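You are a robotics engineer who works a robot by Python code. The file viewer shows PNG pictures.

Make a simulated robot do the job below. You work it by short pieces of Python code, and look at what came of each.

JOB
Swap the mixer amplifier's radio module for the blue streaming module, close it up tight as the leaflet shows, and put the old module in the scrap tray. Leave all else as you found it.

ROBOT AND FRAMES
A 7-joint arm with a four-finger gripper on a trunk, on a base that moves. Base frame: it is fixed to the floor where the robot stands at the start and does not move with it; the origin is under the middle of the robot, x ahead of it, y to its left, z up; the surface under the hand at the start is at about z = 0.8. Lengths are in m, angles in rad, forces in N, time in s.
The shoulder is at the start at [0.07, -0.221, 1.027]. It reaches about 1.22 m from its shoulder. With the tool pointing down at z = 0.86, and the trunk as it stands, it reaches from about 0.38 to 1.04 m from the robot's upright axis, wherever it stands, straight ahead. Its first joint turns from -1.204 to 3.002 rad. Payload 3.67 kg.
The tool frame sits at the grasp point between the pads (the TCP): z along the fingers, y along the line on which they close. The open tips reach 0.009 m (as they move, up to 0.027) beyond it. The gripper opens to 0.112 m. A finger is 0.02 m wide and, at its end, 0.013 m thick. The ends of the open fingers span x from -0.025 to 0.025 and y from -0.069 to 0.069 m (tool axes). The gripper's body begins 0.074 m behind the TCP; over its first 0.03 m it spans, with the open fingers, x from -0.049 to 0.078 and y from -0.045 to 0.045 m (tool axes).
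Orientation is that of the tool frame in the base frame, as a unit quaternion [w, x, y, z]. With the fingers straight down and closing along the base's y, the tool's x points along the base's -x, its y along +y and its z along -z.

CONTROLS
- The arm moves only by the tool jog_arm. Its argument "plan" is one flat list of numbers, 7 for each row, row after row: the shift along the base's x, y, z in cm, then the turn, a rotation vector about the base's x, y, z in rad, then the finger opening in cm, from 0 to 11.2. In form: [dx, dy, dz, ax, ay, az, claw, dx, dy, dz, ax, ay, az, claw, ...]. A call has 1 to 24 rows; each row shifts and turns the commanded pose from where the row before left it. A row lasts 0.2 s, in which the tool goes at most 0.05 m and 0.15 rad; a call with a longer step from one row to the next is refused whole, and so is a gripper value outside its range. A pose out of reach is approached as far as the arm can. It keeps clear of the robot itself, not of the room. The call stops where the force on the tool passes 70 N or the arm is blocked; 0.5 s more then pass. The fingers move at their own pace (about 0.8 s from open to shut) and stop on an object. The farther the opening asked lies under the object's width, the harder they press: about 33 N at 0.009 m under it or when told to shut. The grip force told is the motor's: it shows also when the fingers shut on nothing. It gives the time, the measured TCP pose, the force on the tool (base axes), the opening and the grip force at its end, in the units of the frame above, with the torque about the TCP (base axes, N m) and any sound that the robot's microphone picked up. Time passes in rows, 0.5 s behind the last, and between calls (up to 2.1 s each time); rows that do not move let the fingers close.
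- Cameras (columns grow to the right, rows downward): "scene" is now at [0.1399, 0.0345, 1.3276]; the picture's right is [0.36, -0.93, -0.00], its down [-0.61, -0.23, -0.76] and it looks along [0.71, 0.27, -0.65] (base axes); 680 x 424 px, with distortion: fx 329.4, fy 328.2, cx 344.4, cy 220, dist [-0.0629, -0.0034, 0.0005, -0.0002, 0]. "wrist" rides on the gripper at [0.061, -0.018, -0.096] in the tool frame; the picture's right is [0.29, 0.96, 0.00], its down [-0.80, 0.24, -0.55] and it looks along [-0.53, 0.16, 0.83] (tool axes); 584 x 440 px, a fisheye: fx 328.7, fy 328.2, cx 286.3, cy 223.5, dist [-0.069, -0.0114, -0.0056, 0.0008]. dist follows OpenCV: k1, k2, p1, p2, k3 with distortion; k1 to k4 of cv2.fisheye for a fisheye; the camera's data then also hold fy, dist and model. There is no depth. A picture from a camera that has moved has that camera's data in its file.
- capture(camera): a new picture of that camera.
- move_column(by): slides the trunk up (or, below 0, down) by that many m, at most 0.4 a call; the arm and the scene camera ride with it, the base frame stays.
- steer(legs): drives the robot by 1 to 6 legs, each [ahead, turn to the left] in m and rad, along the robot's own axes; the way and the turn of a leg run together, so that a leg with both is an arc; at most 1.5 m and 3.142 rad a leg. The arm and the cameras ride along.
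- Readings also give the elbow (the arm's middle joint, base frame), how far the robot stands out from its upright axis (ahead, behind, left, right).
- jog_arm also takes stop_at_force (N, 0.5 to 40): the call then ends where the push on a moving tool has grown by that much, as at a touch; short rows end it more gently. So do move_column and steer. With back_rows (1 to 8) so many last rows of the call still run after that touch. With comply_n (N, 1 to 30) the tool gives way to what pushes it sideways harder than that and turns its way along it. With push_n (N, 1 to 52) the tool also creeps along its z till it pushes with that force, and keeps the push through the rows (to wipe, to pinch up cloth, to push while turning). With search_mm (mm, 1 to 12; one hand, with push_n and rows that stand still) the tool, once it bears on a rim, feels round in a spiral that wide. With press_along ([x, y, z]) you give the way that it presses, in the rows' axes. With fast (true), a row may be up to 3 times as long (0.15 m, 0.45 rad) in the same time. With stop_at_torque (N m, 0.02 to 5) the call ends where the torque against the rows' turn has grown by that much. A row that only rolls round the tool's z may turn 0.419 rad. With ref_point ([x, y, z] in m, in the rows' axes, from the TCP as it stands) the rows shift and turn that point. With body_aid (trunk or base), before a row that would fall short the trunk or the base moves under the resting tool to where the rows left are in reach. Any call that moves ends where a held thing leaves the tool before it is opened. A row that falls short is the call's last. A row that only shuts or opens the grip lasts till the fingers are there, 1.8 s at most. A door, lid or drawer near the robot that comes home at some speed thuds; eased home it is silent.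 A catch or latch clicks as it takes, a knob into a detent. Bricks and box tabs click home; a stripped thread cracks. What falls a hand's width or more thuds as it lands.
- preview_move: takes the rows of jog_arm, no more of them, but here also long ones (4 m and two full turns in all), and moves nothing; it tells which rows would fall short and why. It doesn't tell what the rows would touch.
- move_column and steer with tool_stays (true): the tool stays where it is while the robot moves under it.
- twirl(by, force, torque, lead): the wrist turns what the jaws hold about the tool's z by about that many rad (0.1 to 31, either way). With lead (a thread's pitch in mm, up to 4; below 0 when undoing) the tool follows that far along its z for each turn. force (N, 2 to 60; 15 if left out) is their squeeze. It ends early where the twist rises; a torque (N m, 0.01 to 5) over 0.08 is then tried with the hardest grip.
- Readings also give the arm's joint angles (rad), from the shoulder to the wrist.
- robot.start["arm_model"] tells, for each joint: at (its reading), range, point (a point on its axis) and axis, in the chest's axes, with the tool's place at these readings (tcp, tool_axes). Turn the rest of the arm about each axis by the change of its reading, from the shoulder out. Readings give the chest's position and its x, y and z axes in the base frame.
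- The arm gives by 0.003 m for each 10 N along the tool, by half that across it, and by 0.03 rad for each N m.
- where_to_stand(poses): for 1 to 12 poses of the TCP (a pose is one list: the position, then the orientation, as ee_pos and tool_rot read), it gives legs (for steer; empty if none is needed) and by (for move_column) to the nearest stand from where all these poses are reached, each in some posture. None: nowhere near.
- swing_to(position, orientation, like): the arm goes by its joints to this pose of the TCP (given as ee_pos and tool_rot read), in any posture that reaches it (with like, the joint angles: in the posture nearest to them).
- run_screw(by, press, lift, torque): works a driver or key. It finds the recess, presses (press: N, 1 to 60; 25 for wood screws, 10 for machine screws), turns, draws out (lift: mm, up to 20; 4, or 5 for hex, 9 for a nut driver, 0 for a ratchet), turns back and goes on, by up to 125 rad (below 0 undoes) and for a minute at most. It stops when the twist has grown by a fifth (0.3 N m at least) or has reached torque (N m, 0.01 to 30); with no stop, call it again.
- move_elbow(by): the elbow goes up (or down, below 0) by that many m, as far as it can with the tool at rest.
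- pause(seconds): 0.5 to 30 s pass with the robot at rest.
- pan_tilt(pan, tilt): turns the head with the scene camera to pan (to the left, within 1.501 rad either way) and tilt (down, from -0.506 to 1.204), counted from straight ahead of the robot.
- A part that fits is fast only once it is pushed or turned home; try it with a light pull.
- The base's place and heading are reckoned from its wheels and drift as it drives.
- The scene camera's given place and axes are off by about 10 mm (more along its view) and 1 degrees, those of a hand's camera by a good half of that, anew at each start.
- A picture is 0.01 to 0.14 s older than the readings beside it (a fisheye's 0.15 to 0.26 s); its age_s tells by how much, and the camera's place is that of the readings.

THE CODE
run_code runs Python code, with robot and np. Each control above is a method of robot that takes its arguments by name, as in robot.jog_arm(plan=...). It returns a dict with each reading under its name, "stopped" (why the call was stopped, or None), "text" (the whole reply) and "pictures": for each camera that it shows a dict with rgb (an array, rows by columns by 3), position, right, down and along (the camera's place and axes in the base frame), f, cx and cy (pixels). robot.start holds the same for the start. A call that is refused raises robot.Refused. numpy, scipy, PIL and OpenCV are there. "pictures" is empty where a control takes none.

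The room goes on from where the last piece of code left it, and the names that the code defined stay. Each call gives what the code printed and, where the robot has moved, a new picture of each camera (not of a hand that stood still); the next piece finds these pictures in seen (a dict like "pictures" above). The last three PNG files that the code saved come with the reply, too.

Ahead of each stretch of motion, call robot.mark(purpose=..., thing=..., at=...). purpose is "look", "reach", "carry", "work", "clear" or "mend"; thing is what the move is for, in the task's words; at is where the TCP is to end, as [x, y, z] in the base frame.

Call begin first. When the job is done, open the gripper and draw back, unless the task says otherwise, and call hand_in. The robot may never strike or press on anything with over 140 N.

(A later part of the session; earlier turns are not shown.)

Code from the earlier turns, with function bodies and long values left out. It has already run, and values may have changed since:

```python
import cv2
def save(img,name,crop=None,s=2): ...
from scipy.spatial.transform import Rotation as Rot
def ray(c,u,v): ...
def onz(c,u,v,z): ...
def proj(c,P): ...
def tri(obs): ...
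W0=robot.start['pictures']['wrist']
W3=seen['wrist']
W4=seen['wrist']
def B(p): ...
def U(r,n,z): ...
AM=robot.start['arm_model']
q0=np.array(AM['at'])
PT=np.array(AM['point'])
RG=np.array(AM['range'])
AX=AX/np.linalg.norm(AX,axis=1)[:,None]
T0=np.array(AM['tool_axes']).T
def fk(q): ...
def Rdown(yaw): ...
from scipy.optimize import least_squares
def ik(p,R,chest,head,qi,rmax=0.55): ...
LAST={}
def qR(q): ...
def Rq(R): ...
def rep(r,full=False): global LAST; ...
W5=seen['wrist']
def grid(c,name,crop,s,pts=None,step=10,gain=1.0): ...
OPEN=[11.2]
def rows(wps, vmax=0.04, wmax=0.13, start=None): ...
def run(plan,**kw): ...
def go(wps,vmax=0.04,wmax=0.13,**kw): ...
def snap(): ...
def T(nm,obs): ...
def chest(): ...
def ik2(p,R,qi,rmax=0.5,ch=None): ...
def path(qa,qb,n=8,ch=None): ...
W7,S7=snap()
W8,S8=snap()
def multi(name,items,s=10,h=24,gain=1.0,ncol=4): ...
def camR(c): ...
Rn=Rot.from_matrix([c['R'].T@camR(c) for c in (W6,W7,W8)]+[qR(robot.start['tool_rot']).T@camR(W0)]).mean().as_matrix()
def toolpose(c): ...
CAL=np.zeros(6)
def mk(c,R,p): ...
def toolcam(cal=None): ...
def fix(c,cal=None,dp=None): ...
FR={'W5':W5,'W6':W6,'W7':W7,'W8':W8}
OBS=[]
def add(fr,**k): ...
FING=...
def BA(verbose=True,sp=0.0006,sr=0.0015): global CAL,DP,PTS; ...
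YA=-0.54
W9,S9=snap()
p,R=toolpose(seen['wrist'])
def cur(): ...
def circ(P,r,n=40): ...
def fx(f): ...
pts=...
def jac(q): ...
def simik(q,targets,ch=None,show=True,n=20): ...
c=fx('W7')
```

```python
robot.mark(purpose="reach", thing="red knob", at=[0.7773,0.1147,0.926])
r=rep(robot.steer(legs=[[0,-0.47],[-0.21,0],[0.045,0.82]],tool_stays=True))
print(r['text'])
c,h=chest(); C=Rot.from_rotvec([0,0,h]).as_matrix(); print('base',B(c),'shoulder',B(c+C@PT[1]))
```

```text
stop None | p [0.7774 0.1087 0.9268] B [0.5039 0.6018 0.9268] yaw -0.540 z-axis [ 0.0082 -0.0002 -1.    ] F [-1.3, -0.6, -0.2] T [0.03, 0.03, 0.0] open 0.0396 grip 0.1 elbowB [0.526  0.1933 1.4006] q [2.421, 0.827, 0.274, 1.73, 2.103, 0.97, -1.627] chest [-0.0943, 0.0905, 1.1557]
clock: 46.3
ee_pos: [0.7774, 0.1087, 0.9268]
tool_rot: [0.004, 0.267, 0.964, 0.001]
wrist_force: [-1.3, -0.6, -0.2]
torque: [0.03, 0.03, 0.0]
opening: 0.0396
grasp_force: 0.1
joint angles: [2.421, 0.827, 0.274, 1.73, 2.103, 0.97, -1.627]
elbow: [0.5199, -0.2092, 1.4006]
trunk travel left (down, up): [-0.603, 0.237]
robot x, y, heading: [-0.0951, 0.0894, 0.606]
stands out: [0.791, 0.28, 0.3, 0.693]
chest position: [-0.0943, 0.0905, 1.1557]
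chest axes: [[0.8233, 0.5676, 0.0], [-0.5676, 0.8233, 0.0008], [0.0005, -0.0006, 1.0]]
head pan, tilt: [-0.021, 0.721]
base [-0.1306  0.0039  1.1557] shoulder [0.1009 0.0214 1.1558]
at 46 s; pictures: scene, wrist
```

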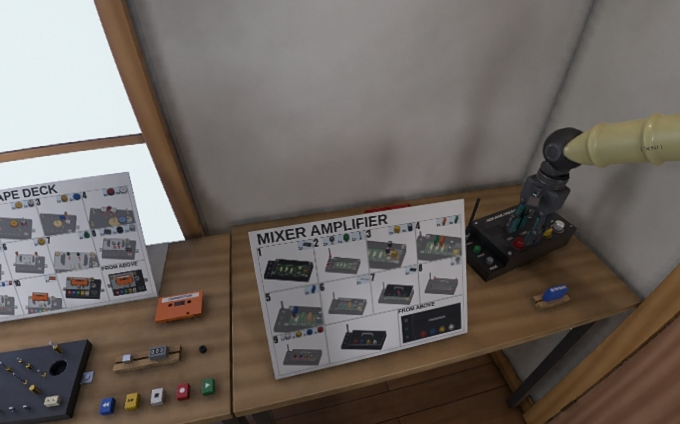

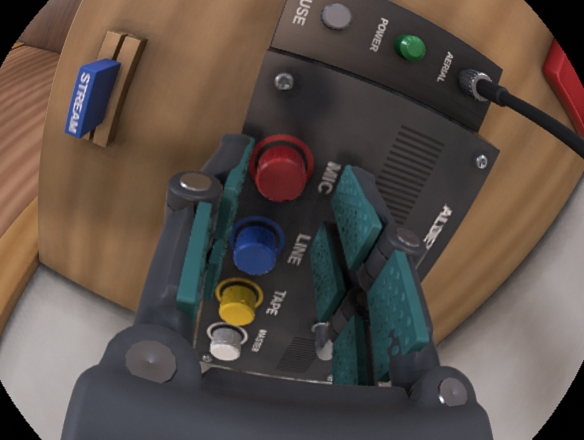

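```python
rep(robot.pan_tilt(pan=-0.42,tilt=0.68))
W10,S10=snap(); FR['W10']=W10
def match(ca,cb,uv,guess,h=9,sr=14):
    # template match a patch of ca (around uv) in cb (around guess), subpixel
    A=cv2.cvtColor(ca['rgb'],cv2.COLOR_RGB2GRAY).astype(np.float32); Bm=cv2.cvtColor(cb['rgb'],cv2.COLOR_RGB2GRAY).astype(np.float32)
    t=cv2.getRectSubPix(A,(2*h+1,2*h+1),tuple(map(float,uv))); w=cv2.getRectSubPix(Bm,(2*(h+sr)+1,2*(h+sr)+1),tuple(map(float,guess)))
    k=4; t=cv2.resize(t,None,fx=k,fy=k,interpolation=cv2.INTER_CUBIC); w=cv2.resize(w,None,fx=k,fy=k,interpolation=cv2.INTER_CUBIC)
    m=cv2.matchTemplate(w,t,cv2.TM_CCOEFF_NORMED); _,mx,_,l=cv2.minMaxLoc(m)
    return (guess[0]+l[0]/k-sr,guess[1]+l[1]/k-sr),mx
def warp_to(ca,cb,z):
    # picture ca as seen by cb, through the level plane z
    H,Wd=cb['rgb'].shape[:2]
    uu,vv=np.meshgrid(np.arange(Wd),np.arange(H)); K=np.array([[cb['f'],0,cb['cx']],[0,cb['fy'],cb['cy']],[0,0,1.]])
    q=cv2.fisheye.undistortPoints(np.stack([uu,vv],-1).reshape(-1,1,2).astype(float),K,np.array(cb['dist'],float))[:,0]
    d=q[:,:1]*cb['right']+q[:,1:]*cb['down']+cb['along']; t=(z-cb['position'][2])/d[:,2:]
    m=proj(ca,cb['position']+t*d).reshape(H,Wd,2).astype(np.float32)
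    o=dict(cb); o['rgb']=cv2.remap(ca['rgb'],m[...,0],m[...,1],cv2.INTER_CUBIC); return o
def track(fa,fb,names,h=9,sr=10,thr=0.8,doadd=True):
    ca=fx(fa); cb=fx(fb); out=[]
    for n in names:
        o=[(u,v) for f,m,u,v in OBS if f==fa and m==n]
        if not o: continue
        z=PTS[n][2]; P=onz(ca,*o[0],z); g=proj(cb,P)[0]
        if not(4<g[0]<580 and 4<g[1]<436): continue
        hh=h*3 if n in('red','blue','yel','white') else h
        uv,mx=match(warp_to(ca,cb,z),cb,g,g,hh,sr)
        print(n,np.round(g,1),np.round(uv,1),round(mx,2))
        if mx>thr:
            out.append((FR[fb],*uv))
            if doadd: OBS.append((fb,n,*uv))
    return out
DP.pop('W10',None)
o=track('W9','W10',['FL','BL','FR','red','blue','yel','white','fuse','cBL','cBL0'])
multi('a.png',o,s=5,h=66)
```

```text
stop None | p [0.7775 0.1089 0.9265] B [0.5039 0.6021 0.9265] yaw -0.540 z-axis [ 0.0058 -0.0016 -1.    ] F [0.0, 0.0, 0.6] T [0.02, 0.02, 0.04] open 0.0396 grip 0.0 elbowB [0.526  0.1933 1.4006] q [2.421, 0.827, 0.274, 1.73, 2.103, 0.97, -1.627] chest [-0.0941, 0.0907, 1.1557]
snap 4
FL [304.6  75.2] [301.3  66.5] 0.44
BL [496.  156.7] [501.8 159.2] 0.33
FR [218.9 359.8] [208.9 360.5] 0.77
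red [302.7 175.3] [292.7 182.3] 0.51
blue [273.6 256.9] [263.6 258.6] 0.43
yel [253.2 314. ] [243.2 312.2] 0.38
white [239.7 353. ] [229.7 352.5] 0.69
fuse [355.3  11. ] [364.3   7.7] 0.41
cBL [513.4 146.6] [503.4 152.4] 0.76
cBL0 [512.7  66.5] [502.7  69.5] 1.0
at 48 s; pictures: scene, wrist, a.png
```

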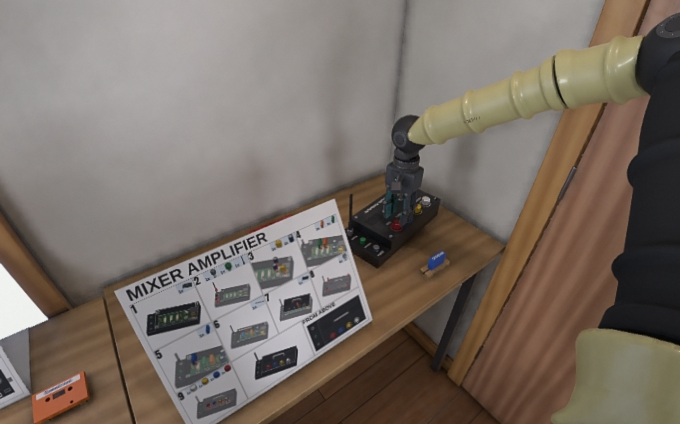

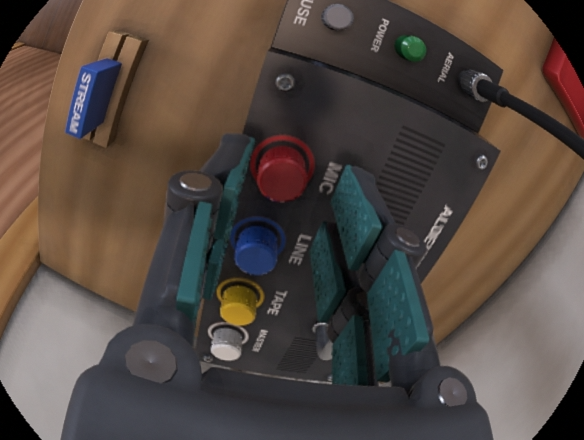

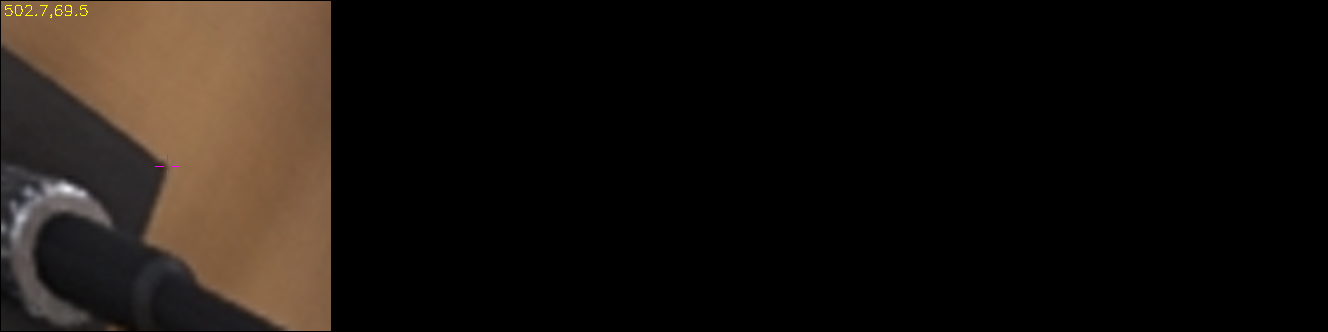

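```python
OBS[:]=[o for o in OBS if o[0]!='W10']
o=track('W9','W10',['FL','BL','FR','red','blue','yel','white','fuse','cBL','cBL0'],sr=28,thr=0.7)
multi('a.png',o,s=5,h=66)
GRP={'W5':0,'W6':0,'W7':0,'W8':0,'W9':0}; GT=np.zeros(6); PIV=np.array([0.8,0.12,0.87])
def gfix(c,gt):
    R=Rot.from_rotvec(gt[:3]).as_matrix(); return mk(c,R@camR(c),PIV+R@(c['position']-PIV)+gt[3:])
def fx(f,cal=None,dp=None,gt=None):
    c=fix(FR[f],cal,DP.get(f) if dp is None else dp)
    return gfix(c,GT if gt is None else gt) if f in GRP else c
ZEQ=[['FL','BL','FR','BR'],['red','blue','yel','white'],['cBL','cFR']]
ZFIX={}
def BA(verbose=True,sp=0.0005,sr=0.0015,show=None):
    global CAL,PTS,DP,GT
    names=sorted({n for f,n,u,v in OBS if sum(o[1]==n for o in OBS)>1})
    frs=sorted({f for f,n,u,v in OBS}); ops=sorted({f[0] for f in FING})
    P0=np.array([PTS[n] if n in PTS else tri([(fx(f),u,v) for f,m,u,v in OBS if m==n])[0] for n in names])
    def unpack(x):
        cal=x[:6]; g=x[6:9]; gt=x[9:15]; zs=x[15:15+len(ops)]; k=15+len(ops)
        dp=x[k:k+6*len(frs)].reshape(-1,6); P=x[k+6*len(frs):].reshape(-1,3); return cal,g,gt,zs,dp,P
    idx={f:np.array([(names.index(n),u,v) for ff,n,u,v in OBS if ff==f and n in names]) for f in frs}
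    cache={}
    def res(x,split=False):
        cal,g,gt,zs,dp,P=unpack(x); o=[]
        for i,f in enumerate(frs):
            a=idx[f]
            if len(a)==0: o.append(np.zeros(0)); continue
            key=(f,cal.tobytes(),dp[i].tobytes(),gt.tobytes())
            if key not in cache: cache[key]=fx(f,cal,dp[i],gt)
            o.append(((proj(cache[key],P[a[:,0].astype(int)])-a[:,1:])/0.5).ravel())
        t=toolcam(cal)
        Q=[[(g[0] if k[0]=='o' else g[1])*(1 if k[1]=='+' else -1),s*(op/2+g[2]),zs[ops.index(op)]] for op,s,k,u,v in FING]
        fr=((proj(t,Q)-np.array([f[3:] for f in FING]))/0.8).ravel()
        pri=np.r_[cal[:3]/0.008,cal[3:]/0.004,(g-[0.025,0.005,0])/0.0007,(zs[-1]-0.009)/0.0015,(dp[:,:3]/sr).ravel(),(dp[:,3:]/sp).ravel(),gt/[0.002,0.002,0.05,0.05,0.05,0.001]]
        ze=[]
        for G in ZEQ:
            z=np.array([P[names.index(n),2] for n in G if n in names])
            if len(z)>1: ze+=list((z-z.mean())/0.0007)
        for n,(z,s) in ZFIX.items():
            if n in names: ze.append((P[names.index(n),2]-z)/s)
        if split: return o,fr
        return np.r_[np.concatenate(o),fr,pri,ze]
    x0=np.r_[CAL,0.025,0.005,0,GT,[0.026]*(len(ops)-1),0.009,np.concatenate([DP.get(f,np.zeros(6)) for f in frs]),P0.ravel()]
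    s=least_squares(res,x0,x_scale=0.001,max_nfev=30)
    s=least_squares(res,s.x,loss='soft_l1',f_scale=2,x_scale=0.001,max_nfev=15)
    cal,g,gt,zs,dp,P=unpack(s.x); CAL=cal; GT=gt; PTS.update(dict(zip(names,P))); DP=dict(zip(frs,dp))
    sd=np.sqrt(np.diag(np.linalg.pinv(s.jac.T@s.jac)))
    o,fr=res(s.x,True)
    print('cal',cal,'sd',sd[:6],'gt',gt,'z',np.round(zs,4))
    print('rms',{f:round(float(np.sqrt(np.mean(a**2))*.5),2) for f,a in zip(frs,o) if len(a)},'fing max',np.abs(fr*.8).max().round(1))
    if verbose:
        sdp=sd[-3*len(names):].reshape(-1,3)
        for n,q in zip(names,sdp):
            if show is None or n in show: print(n,PTS[n],'B',B(PTS[n]),'sd',np.round(q*1000,1))
BA()
d=PTS['FR']-PTS['FL']; print(np.arctan2(d[1],d[0]),np.linalg.norm(d)); d=PTS['BL']-PTS['FL']; print(np.arctan2(d[1],d[0]),np.linalg.norm(d))
print(cur())
```

```text
FL [304.6  75.2] [284.6  81.7] 0.93
BL [496.  156.7] [481.8 161.5] 0.96
FR [218.9 359.8] [206.6 358.8] 0.86
red [302.7 175.3] [282.4 180.3] 0.92
blue [273.6 256.9] [255.6 257.9] 0.93
yel [253.2 314. ] [237.9 313.7] 0.93
white [239.7 353. ] [225.5 352. ] 0.95
fuse [355.3  11. ] [338.  16.] 0.97
cBL [513.4 146.6] [500.4 151.1] 1.0
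cBL0 [512.7  66.5] [502.7  69.5] 1.0
cal [-0.007  -0.0004  0.0002  0.0085 -0.0031 -0.0026] sd [0.003  0.0029 0.0026 0.0006 0.0005 0.0016] gt [ 0.0002  0.     -0.0129  0.001  -0.0106 -0.0013] z [0.0267 0.0094]
rms {'W10': 0.21, 'W7': 0.2, 'W8': 0.33, 'W9': 0.2} fing max 1.2
BL [0.7959 0.2272 0.8673] B [0.4383 0.7022 0.8673] sd [1.  0.9 2. ]
BR [1.0015 0.1001 0.8674] B [0.6759 0.7457 0.8674] sd [2.  1.1 2.1]
FL [0.7313 0.1215 0.8673] B [0.4611 0.5804 0.8673] sd [0.7 0.6 2.1]
FR [ 0.9367 -0.005   0.8672] B [0.6984 0.6243 0.8672] sd [1.7 1.2 2. ]
ant [0.7534 0.2377 0.9712] B [0.3996 0.6815 0.9712] sd [1. 1. 2.]
blue [0.8192 0.0817 0.882 ] B [0.553  0.6098 0.882 ] sd [1.1 0.7 2. ]
cBL [0.7922 0.2444 0.865 ] B [0.4239 0.7125 0.865 ] sd [1. 1. 2.]
cBL0 [0.7454 0.2739 0.833 ] B [0.3694 0.7029 0.833 ] sd [1.  1.3 2.4]
cFR [ 0.9408 -0.0211  0.8648] B [0.7122 0.6151 0.8648] sd [1.8 1.3 2.1]
fuse [0.7031 0.1577 0.8464] B [0.416  0.5884 0.8464] sd [0.8 0.8 3.4]
red [0.7756 0.1088 0.8818] B [0.5025 0.6007 0.8818] sd [0.9 0.6 2.1]
white [0.9071 0.0279 0.8821] B [0.6543 0.6288 0.8821] sd [1.6 1.  2. ]
yel [0.863  0.0549 0.8822] B [0.6036 0.6193 0.8822] sd [1.3 0.8 2. ]
-0.5520862824327994 0.24130639316791302
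1.0216724075339094 0.12385102572147869
(array([0.7777, 0.1092, 0.9246]), array([[-0.8562,  0.5166,  0.006 ],
       [ 0.5166,  0.8562,  0.0009],
       [-0.0046,  0.0038, -1.    ]]))
at 48 s; pictures: a.png
```

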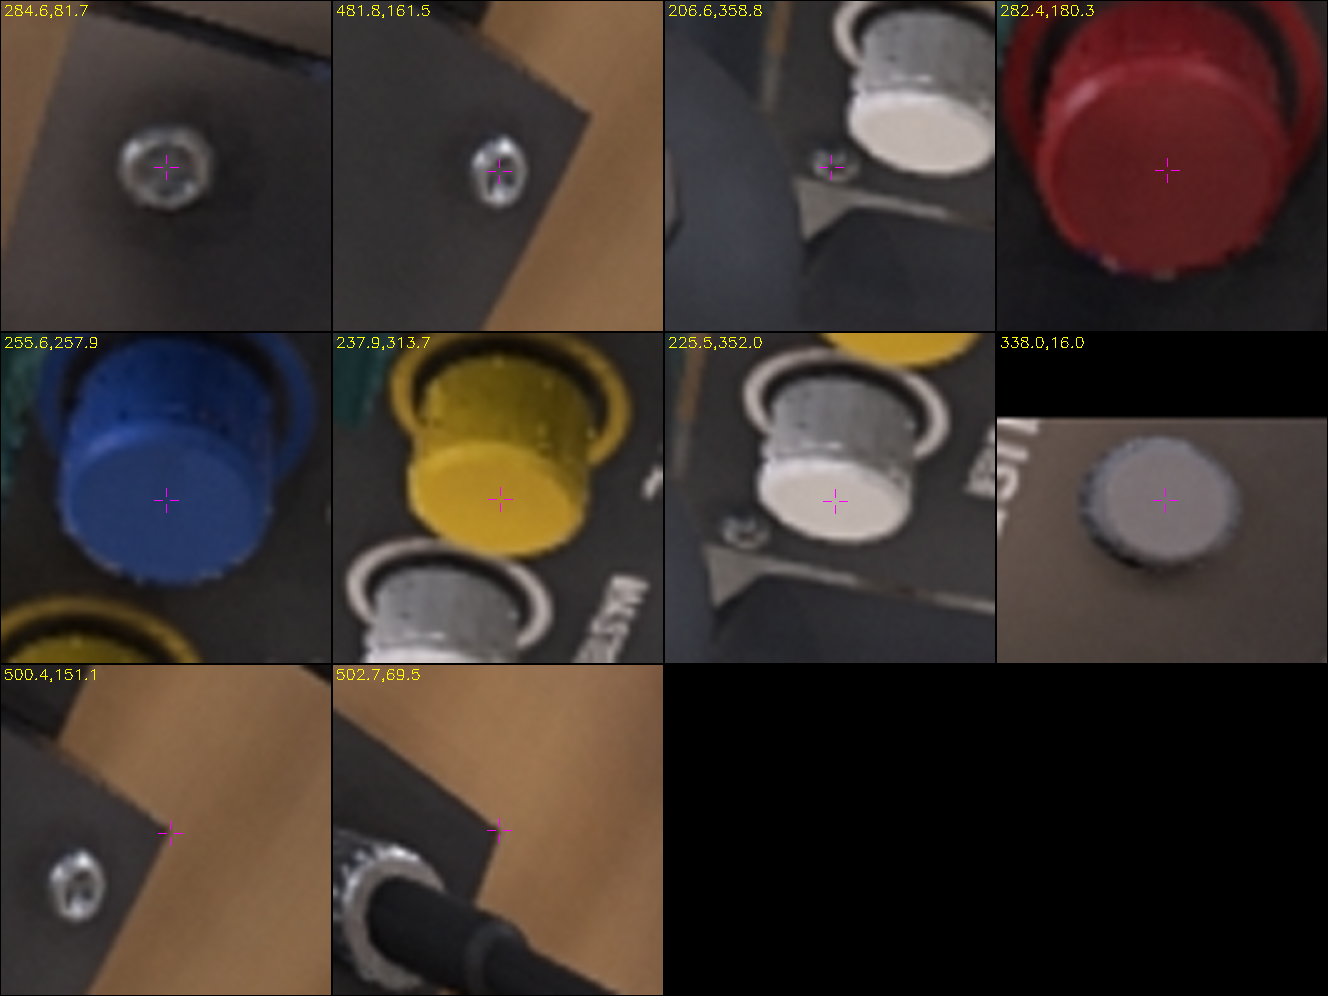

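```python
def fkw(r):
    Cm=np.array(r['chest axes']).T; p,R,_=fk(np.array(r['joint angles'])); return Cm@p+np.array(r['chest position']),Cm@R
for c,p,q in [(W0,[0.2994, 0.3225, 1.0766],[0.0, 0.001, 1.0, 0.0]),(W3,[-0.0377, 0.438, 1.0762],[0.0, -0.406, 0.914, 0.0]),(W4,[-0.0391, 0.439, 1.4074],[0.0, -0.406, 0.914, 0.0]),(W5,[0.2768, 0.4295, 1.2068],[0.0, -0.128, 0.992, 0.0]),(W10,LAST['ee_pos'],LAST['tool_rot'])]:
    R=qR(q); print(R.T@(c['position']-p),Rot.from_matrix(R.T@camR(c)@Rn.T).as_rotvec())
print(fkw(LAST)[0],LAST['ee_pos'],toolpose(W10)[0],toolpose(seen['wrist'])[0])
print(DP)
```

```text
[ 0.0601 -0.0187 -0.0955] [-0.0013  0.0001 -0.0007]
[ 0.0591 -0.0169 -0.0956] [-0.0003  0.0009  0.0016]
[ 0.0588 -0.0189 -0.0938] [0.0013 0.0011 0.0009]
[ 0.0602 -0.0189 -0.0968] [0.0003 0.0032 0.0029]
[ 0.0606 -0.0174 -0.0945] [-0.0022  0.0011  0.0025]
[0.7776 0.1078 0.9274] [0.7775, 0.1089, 0.9265] [0.7777 0.1092 0.9246] [0.7777 0.1092 0.9246]
{'W10': array([-0.0002, -0.    ,  0.    , -0.    ,  0.    ,  0.0003]), 'W7': array([ 0.0003, -0.0001,  0.0014,  0.0002, -0.    , -0.0003]), 'W8': array([ 0.0005,  0.    , -0.0012, -0.0014,  0.0007,  0.0012]), 'W9': array([-0.0003,  0.0001, -0.0001,  0.0007, -0.0006, -0.0012])}
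at 48 s; pictures: none, as the robot has not moved
```

```python
pn=np.array([0.0602,-0.018,-0.0957]); CAL[3:]+=[0.0005,0.0003,-0.0007]
BA(show=['red','blue','yel','white','FL','cBL'],sp=0.0008)
EST=[None]
def meas():
    c=robot.capture(camera='wrist')['pictures']['wrist']; p,R=toolpose(c)
    return 0.5*(p+np.array(LAST['ee_pos'])),Rot.from_matrix([R,qR(LAST['tool_rot'])]).mean().as_matrix()
def cur():
    if EST[0] is None: EST[0]=meas()
    return EST[0]
def run(plan,blend=0.4,quiet=False,**kw):
    r=None; p,R=cur()
    for i in range(0,len(plan),24):
        part=plan[i:i+24]
        r=robot.jog_arm(plan=[float(x) for row in part for x in row],**kw)
        OPEN[0]=part[-1][6]
        for row in part: p=p+np.array(row[:3])/100; R=Rot.from_rotvec(row[3:6]).as_matrix()@R
        rep(r)
        if r['stopped']: break
    pm,Rm=meas()
    if r['stopped'] or any(k in kw for k in('push_n','comply_n','ref_point')) or np.linalg.norm(pm-p)>0.008: EST[0]=(pm,Rm)
    else: EST[0]=(p+blend*(pm-p),Rot.from_matrix([R,Rm]).mean([1-blend,blend]).as_matrix())
    print('   meas',pm,'pred',p)
    return r
def still(n=1,o=None): return [[0,0,0,0,0,0,OPEN[0] if o is None else o]]*n
def go(wps,vmax=0.04,wmax=0.13,settle=1,**kw):
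    plan=rows(wps,vmax,wmax); return run(plan+[[0,0,0,0,0,0,plan[-1][6]]]*settle,**kw)
def grip(o,n=1): return run(still(n,o),blend=0)
YA=-0.552
A_=np.array([np.cos(YA),np.sin(YA),0]); B_=np.array([-np.sin(YA),np.cos(YA),0])
ZK=0.8955
go([([*PTS['red'][:2],ZK],Rdown(YA),4.0)],vmax=0.015,stop_at_force=8)
W11,S11=snap(); FR['W11']=W11
```

```text
cal [-0.0062 -0.0005  0.0007  0.009  -0.0027 -0.0033] sd [0.0036 0.0034 0.0027 0.0006 0.0006 0.0016] gt [ 0.0002  0.0001 -0.0129  0.001  -0.0105 -0.0008] z [0.0267 0.0095]
rms {'W10': 0.21, 'W7': 0.18, 'W8': 0.29, 'W9': 0.18} fing max 1.2
FL [0.7311 0.122  0.8678] B [0.4606 0.5807 0.8678] sd [1.  0.9 2.3]
blue [0.8191 0.0821 0.8826] B [0.5527 0.6101 0.8826] sd [1.3 0.9 2.2]
cBL [0.7921 0.2452 0.8655] B [0.4234 0.713  0.8655] sd [1.2 1.3 2.2]
red [0.7754 0.1093 0.8824] B [0.5021 0.601  0.8824] sd [1.1 0.9 2.3]
white [0.9071 0.0281 0.8827] B [0.6542 0.6291 0.8827] sd [1.8 1.2 2.2]
yel [0.863  0.0552 0.8827] B [0.6033 0.6196 0.8827] sd [1.6 1.1 2.2]
stop None | p [0.7746 0.11   0.8963] B [0.501  0.6009 0.8963] yaw -0.547 z-axis [ 0.0025  0.0014 -1.    ] F [-0.7, 0.3, 0.0] T [-0.02, 0.01, -0.03] open 0.0396 grip 0.0 elbowB [0.5286 0.2005 1.3901] q [2.374, 0.827, 0.276, 1.731, 2.082, 0.93, -1.602] chest [-0.0941, 0.0907, 1.1557]
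    ["joints allow a turn about the tool's z of: [5.061, -1.396]"]
   meas [0.7748 0.1098 0.8964] pred [0.7754 0.1093 0.8955]
snap 5
at 50 s; pictures: scene, wrist
```

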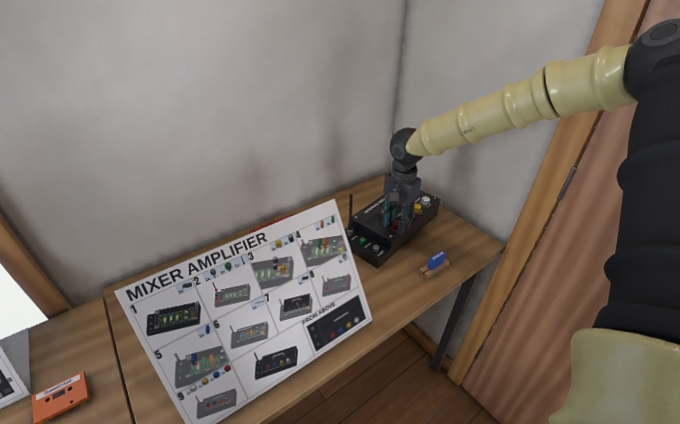

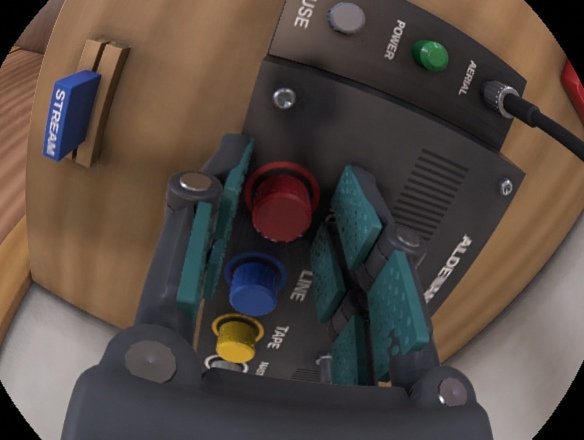

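```python
o=track('W10','W11',['FL','BL','red','blue','yel','fuse','cBL','cBL0'],sr=10,thr=0.75)
multi('a.png',o,s=5,h=66)
BA(show=['red','blue','yel','white','FL','cBL'],sp=0.0008)
def intool(f,P):
    c=fx(f); t=toolcam(); R=camR(c)@camR(t).T; p=c['position']-R@t['position']; return R.T@(np.array(P)-p)
print('red in tool',intool('W11',PTS['red']))
if np.abs(intool('W11',PTS['red'])[:2]).max()<0.002:
    robot.mark(purpose="work", thing="red knob", at=[0.775,0.109,0.93])
    grip(1.0)
    W12,S12=snap()
```

```text
FL [285.4  98.5] [283.7  97.5] 0.81
BL [506.1 186.7] [506.4 186.9] 0.97
red [283.7 217.4] [285.7 220.1] 0.64
blue [254.2 298.8] [252.7 294.8] 0.73
yel [236.4 351.5] [235.9 348. ] 0.63
fuse [348.2  17.5] [349.2  15.8] 0.6
cBL [525.1 174.1] [525.6 173.6] 0.96
cBL0 [526.   80.7] [526.3  80.2] 1.0
cal [-0.0057 -0.0008  0.0009  0.009  -0.0026 -0.0033] sd [0.0035 0.0034 0.0027 0.0006 0.0006 0.0016] gt [ 0.0004  0.0001 -0.0128  0.0006 -0.0107 -0.0006] z [0.0267 0.0095]
rms {'W10': 0.21, 'W11': 0.09, 'W7': 0.19, 'W8': 0.29, 'W9': 0.19} fing max 1.2
FL [0.7307 0.1217 0.8686] B [0.4605 0.5802 0.8686] sd [0.8 0.6 2.2]
blue [0.8186 0.0819 0.8832] B [0.5524 0.6096 0.8832] sd [1.2 0.7 2.1]
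cBL [0.7916 0.2447 0.8662] B [0.4233 0.7123 0.8662] sd [1.  1.1 2. ]
red [0.775  0.1091 0.8831] B [0.5019 0.6005 0.8831] sd [1.  0.7 2.2]
white [0.9065 0.028  0.8834] B [0.6539 0.6285 0.8834] sd [1.7 1.1 2.1]
yel [0.8625 0.055  0.8834] B [0.6031 0.6191 0.8834] sd [1.4 0.9 2.1]
red in tool [-0.0001 -0.001   0.0129]
stop None | p [0.7748 0.108  0.8969] B [0.5025 0.5996 0.8969] yaw -0.547 z-axis [ 0.0019 -0.0005 -1.    ] F [-1.7, -3.2, -0.4] T [-0.06, 0.04, -0.03] open 0.0216 grip 33.0 elbowB [0.5299 0.2024 1.392 ] q [2.375, 0.827, 0.276, 1.731, 2.084, 0.934, -1.606] chest [-0.0942, 0.0906, 1.1557]
    ['mean force: [-1.3, -1.78, 0.36]', "joints allow a turn about the tool's z of: [5.061, -1.396]"]
   meas [0.7742 0.1088 0.8966] pred [0.7752 0.1095 0.8959]
snap 6
at 51 s; pictures: scene, wrist, a.png
```

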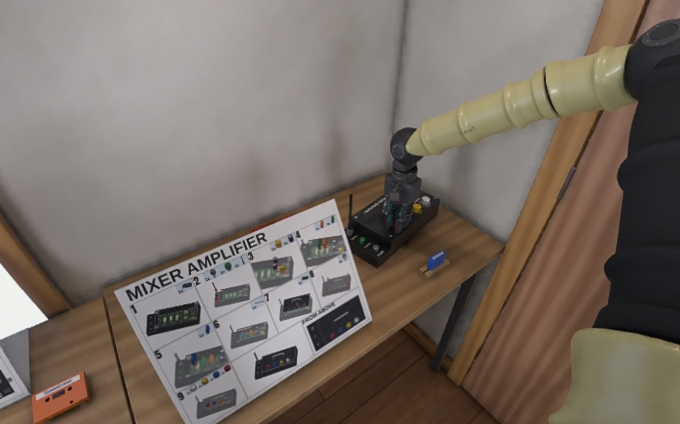

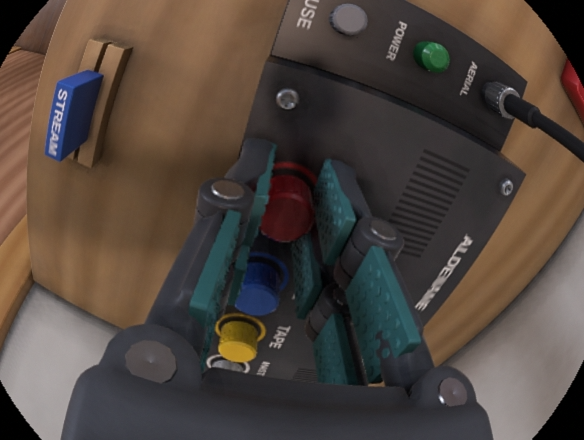

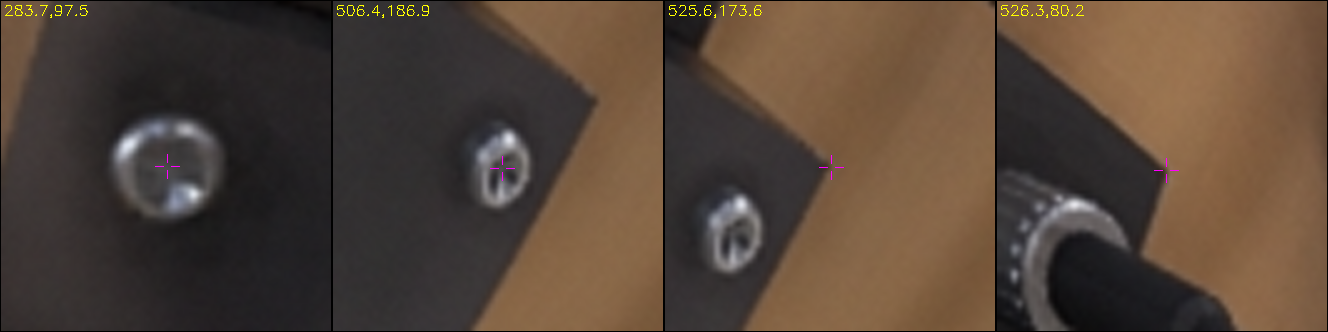

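```python
KN={'red':dict(seat=meas()[0],img=W12)}
p,R=cur()
go([(p+[-0.0005,-0.0008,0.028],R,1.0)],vmax=0.005,stop_at_force=25)
W13,S13=snap()
grid(W13,'a.png',(200,90,380,300),5,gain=1.4)
```

```text
stop None | p [0.7743 0.1094 0.9245] B [0.5012 0.6003 0.9245] yaw -0.547 z-axis [ 0.0049  0.0028 -1.    ] F [0.1, -0.3, 0.2] T [0.03, 0.07, 0.0] open 0.0216 grip 32.4 elbowB [0.5285 0.1918 1.3998] q [2.419, 0.836, 0.281, 1.737, 2.093, 0.976, -1.611] chest [-0.0942, 0.0907, 1.1557]
    ["joints allow a turn about the tool's z of: [5.061, -1.396]", 'heard: pop']
   meas [0.7745 0.1088 0.9251] pred [0.7747 0.1087 0.9239]
snap 7
at 52 s; pictures: scene, wrist, a.png
```

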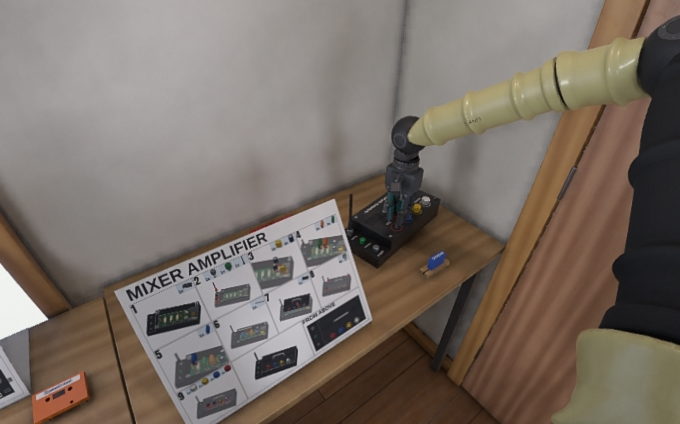

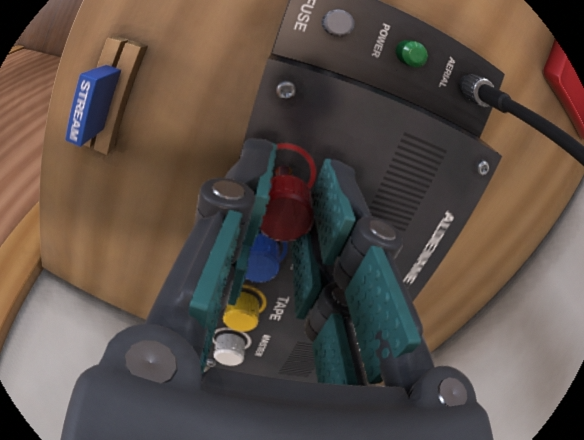

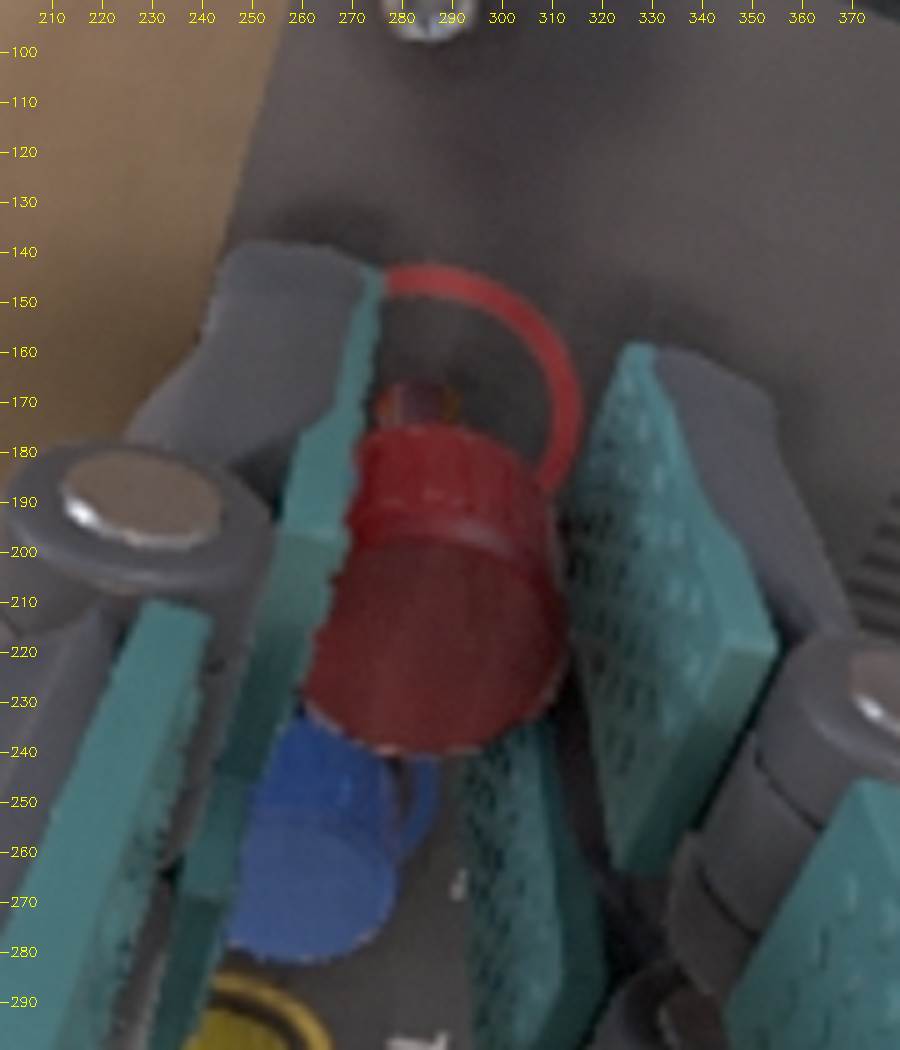

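```python
grid(W11,'a.png',(25,25,145,180),7,gain=1.2)
grid(W8,'b.png',(95,35,190,150),9,gain=1.2)
grid(W9,'c.png',(55,15,170,155),7,gain=1.2)
```

```text
at 52 s; pictures: a.png, b.png, c.png
```

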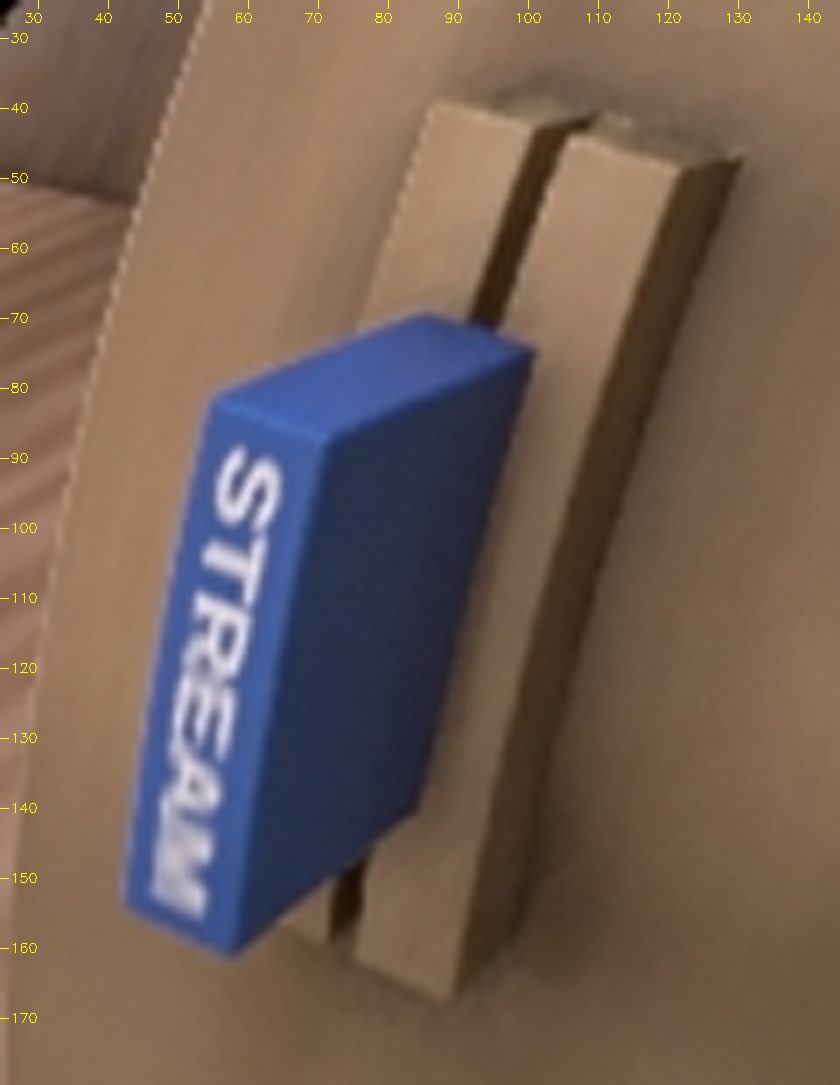

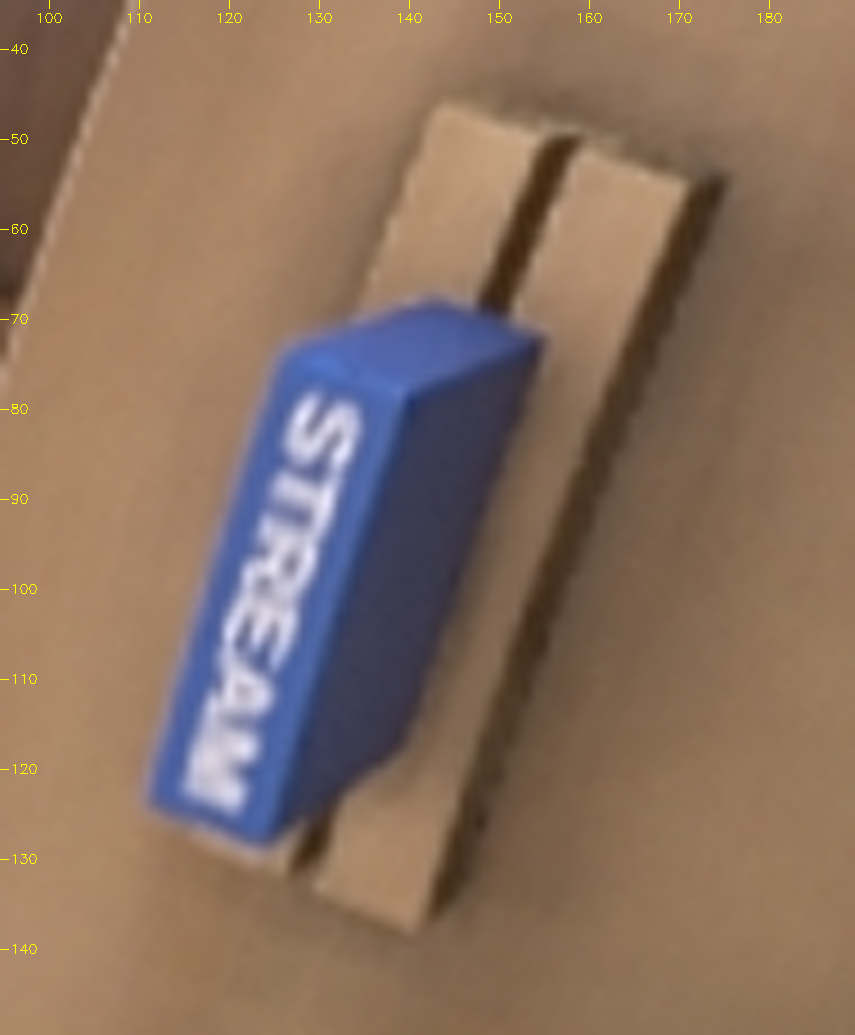

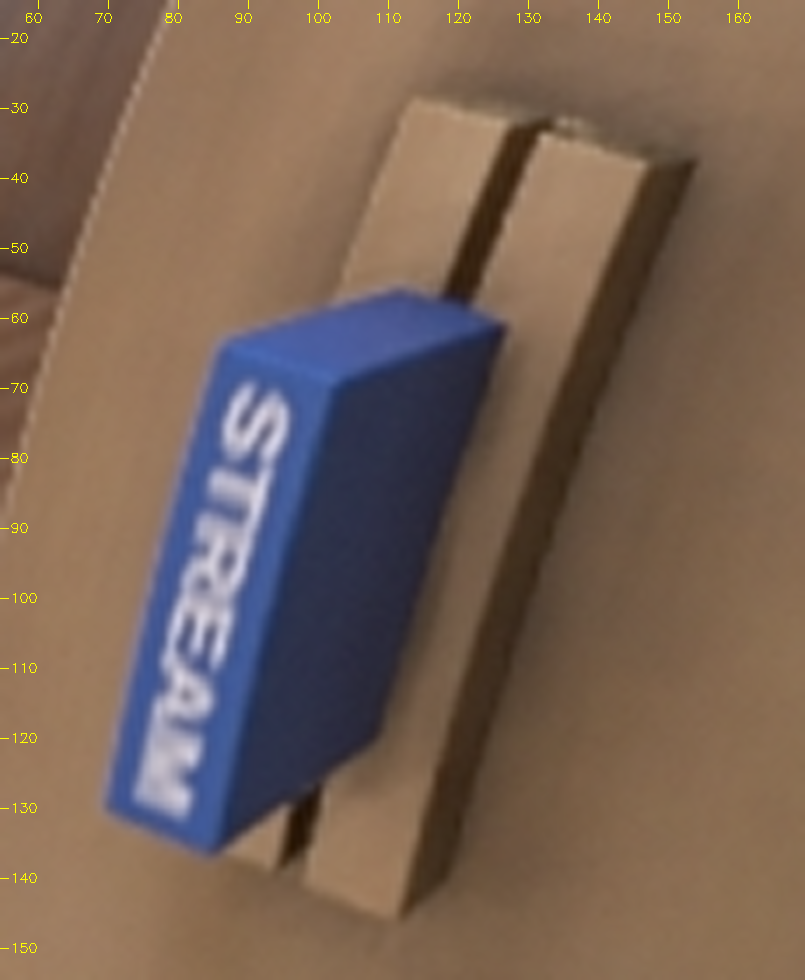

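```python
OBS[:]=[o for o in OBS if o[1] not in('mTL','hold1','hold2')]
add('W11',m1=(54.5,81.5),m2=(71,87.7),m3=(57.7,161.3),m4=(42,154),m5=(101.2,74.7),h1=(130.8,46.5),h2=(89,167.7),h3=(121.7,48.7))
add('W8',m1=(125.6,73),m2=(139.5,78.2),m3=(124,129),m4=(110.5,124),m5=(155.2,72),h1=(175.3,53.8),h2=(141,138.5),h3=(171.3,55))
add('W9',m1=(85.8,63.5),m2=(102.3,69.3),m3=(85,137),m4=(69.3,130),m5=(127,60.8),h1=(154,37),h2=(111.7,146.2),h3=(147,37.8))
add('W7',m1=(157,61),m4=(146,92.3),m3=(155.3,95),m5=(174.5,61),h1=(187.3,49.6),h2=(164,103))
ZEQ.append(['m1','m2','m3','m4'])
BA(show=['m1','m2','m3','m4','m5','h1','h2','h3','red','cBL'],sp=0.0008)
PK={'red':U(0.625,0.455,0.831),'blue':U(0.68,0.465,0.831),'yel':U(0.605,0.525,0.831),'white':U(0.662,0.535,0.831)}
RA=Rdown(YA)
robot.mark(purpose="carry", thing="red knob", at=list(PK['red']))
go([(U(0.58,0.50,0.915),RA,1.0),(PK['red']+[0,0,0.05],RA,1.0,0.03),(PK['red']+[0,0,0.014],RA,1.0,0.02)],settle=0)
go([(PK['red']+[0,0,-0.008],RA,1.0)],vmax=0.003,stop_at_force=3,settle=0)
W14,S14=snap()
```

```text
cal [-0.0055 -0.0009  0.001   0.009  -0.0026 -0.0033] sd [0.0035 0.0032 0.0027 0.0006 0.0006 0.0016] gt [ 0.0003 -0.0001 -0.012   0.0007 -0.0107 -0.0006] z [0.0267 0.0095]
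rms {'W10': 0.22, 'W11': 0.11, 'W7': 0.24, 'W8': 0.28, 'W9': 0.17} fing max 1.2
cBL [0.7917 0.2448 0.866 ] B [0.4233 0.7124 0.866 ] sd [1. 1. 2.]
h1 [0.6766 0.0342 0.7953] B [0.4791 0.479  0.7953] sd [1.  1.8 4.4]
h2 [ 0.7428 -0.0242  0.8115] B [0.5673 0.4801 0.8115] sd [1.1 1.9 3.1]
h3 [0.6774 0.0363 0.8133] B [0.4783 0.4811 0.8133] sd [1.  1.9 4.3]
m1 [0.6761 0.0036 0.8461] B [0.4993 0.456  0.8461] sd [0.9 1.3 2.4]
m2 [0.6866 0.0146 0.8463] B [0.4996 0.4711 0.8463] sd [0.9 1.3 2.4]
m3 [ 0.7226 -0.0177  0.8463] B [0.548  0.4713 0.8463] sd [0.9 1.5 2.4]
m4 [ 0.7124 -0.0293  0.8462] B [0.5482 0.4559 0.8462] sd [0.9 1.5 2.4]
m5 [0.6863 0.0151 0.811 ] B [0.4991 0.4713 0.811 ] sd [0.9 1.8 3.6]
red [0.7753 0.109  0.8827] B [0.5022 0.6006 0.8827] sd [1.  0.7 2.1]
stop None | p [ 0.7681 -0.0825  0.8448] B [0.6252 0.4537 0.8448] yaw -0.547 z-axis [-0.0011 -0.0039 -1.    ] F [1.0, 0.5, -0.8] T [0.0, 0.05, 0.0] open 0.0216 grip 32.7 elbowB [0.5877 0.0563 1.3362] q [2.621, 1.112, -0.019, 1.784, 1.904, 0.953, -1.765] chest [-0.094, 0.0904, 1.1552]
    ["joints allow a turn about the tool's z of: [5.411, -1.222]"]
   meas [ 0.7678 -0.0826  0.8446] pred [ 0.7688 -0.0814  0.845 ]
stop stopped in row 8: the force on the tool changed by as much as was asked; the commanded pose now lies on the row's line, as far along as the tool got | p [ 0.7674 -0.0811  0.827 ] B [0.6238 0.4543 0.827 ] yaw -0.547 z-axis [-0.0005 -0.0019 -1.    ] F [-0.2, 0.5, 1.0] T [-0.01, 0.0, -0.01] open 0.0216 grip 32.7 elbowB [0.5879 0.0607 1.3288] q [2.576, 1.115, 0.0, 1.778, 1.892, 0.929, -1.756] chest [-0.0943, 0.0907, 1.1552]
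    ["joints allow a turn about the tool's z of: [5.411, -1.222]", "stopped in row 8: the force on the tool changed by as much as was asked; the commanded pose now lies on the row's line, as far along as the tool got"]
   meas [ 0.7672 -0.081   0.8276] pred [ 0.7688 -0.0814  0.823 ]
snap 8
at 57 s; pictures: scene, wrist
```

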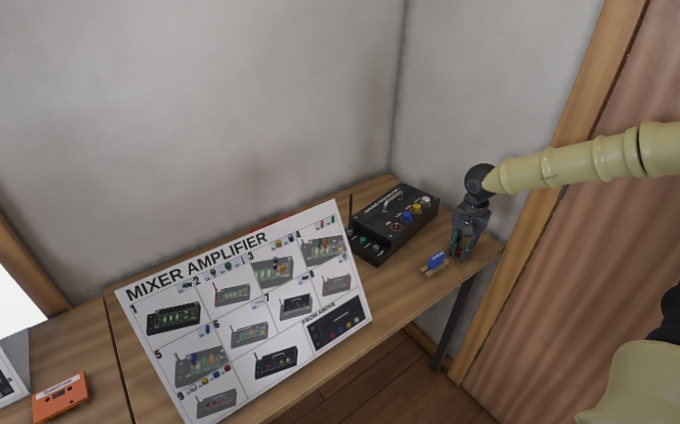

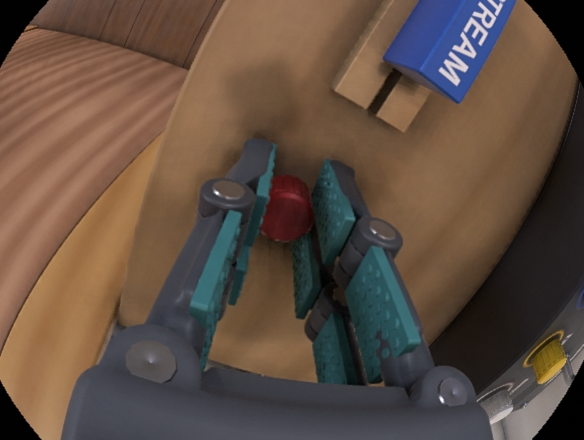

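```python
def rep(r,full=False):
    global LAST
    LAST=r
    R=qR(r['tool_rot']); yaw=np.arctan2(-R[1,0],-R[0,0])
    print('STOP '+r['stopped'][:150] if r['stopped'] else '','| p',np.array(r['ee_pos']),'B',B(r['ee_pos'])[:2],'yaw %.3f'%yaw,'z',np.round(R[:,2],3),'F',r['wrist_force'],'T',r['torque'],'open',r['opening'],'grip',r['grasp_force'],'elbB',np.round(B(r['elbow']),2),'q',np.round(r['joint angles'],2))
    extra=[l for l in r['text'].split('\n') if l.split(':')[0] not in ('clock','ee_pos','tool_rot','wrist_force','torque','opening','grasp_force','joint angles','elbow','trunk travel left (down, up)','robot x, y, heading','stands out','chest position','chest axes','head pan, tilt',"joints allow a turn about the tool's z of") and l!=r['stopped']]
    if extra: print('   ',extra)
    if r['stopped'] and len(r['stopped'])>150: print('   ',r['stopped'][150:])
    return r
KN['red']['park']=meas()[0]
robot.mark(purpose="clear", thing="red knob", at=list(KN['red']['park']+[0,0,0.05]))
grip(3.8)
W15,S15=snap()
robot.mark(purpose="reach", thing="blue knob", at=[*PTS['blue'][:2],0.896])
p,R=cur()
go([(p+[0,0,0.04],RA,3.8),(U(0.60,0.50,0.915),RA,3.8),([*PTS['blue'][:2],0.925],RA,3.8)])
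W16,S16=snap(); FR['W16']=W16
c=fx('W16'); grid(W16,'a.png',(200,60,380,300),5,np.vstack([proj(c,circ(PTS[k],0.012)) for k in ('red','blue','yel')]),gain=1.3)
grid(W15,'b.png',(200,90,380,300),4,gain=1.3)
```

```text
| p [ 0.7677 -0.0807  0.8272] B [0.6237 0.4548] yaw -0.547 z [-0.001 -0.002 -1.   ] F [-1.5, -0.1, 0.9] T [0.02, 0.0, 0.0] open 0.0378 grip 0.0 elbB [0.59 0.06 1.33] q [ 2.58  1.11  0.    1.78  1.89  0.93 -1.76]
    ['mean force: [-0.18, 0.37, 0.5]']
   meas [ 0.7675 -0.0806  0.8278] pred [ 0.7672 -0.081   0.8276]
snap 9
 | p [0.8212 0.0812 0.9265] B [0.5549 0.6108] yaw -0.559 z [-0.002  0.001 -1.   ] F [-0.5, -0.4, -0.1] T [0.01, 0.02, -0.01] open 0.0378 grip 0.1 elbB [0.54 0.19 1.38] q [ 2.38  0.86  0.3   1.62  2.12  1.02 -1.71]
   meas [0.8202 0.0815 0.9265] pred [0.819  0.0818 0.925 ]
snap 10
at 59 s; pictures: scene, wrist, a.png, b.png
```

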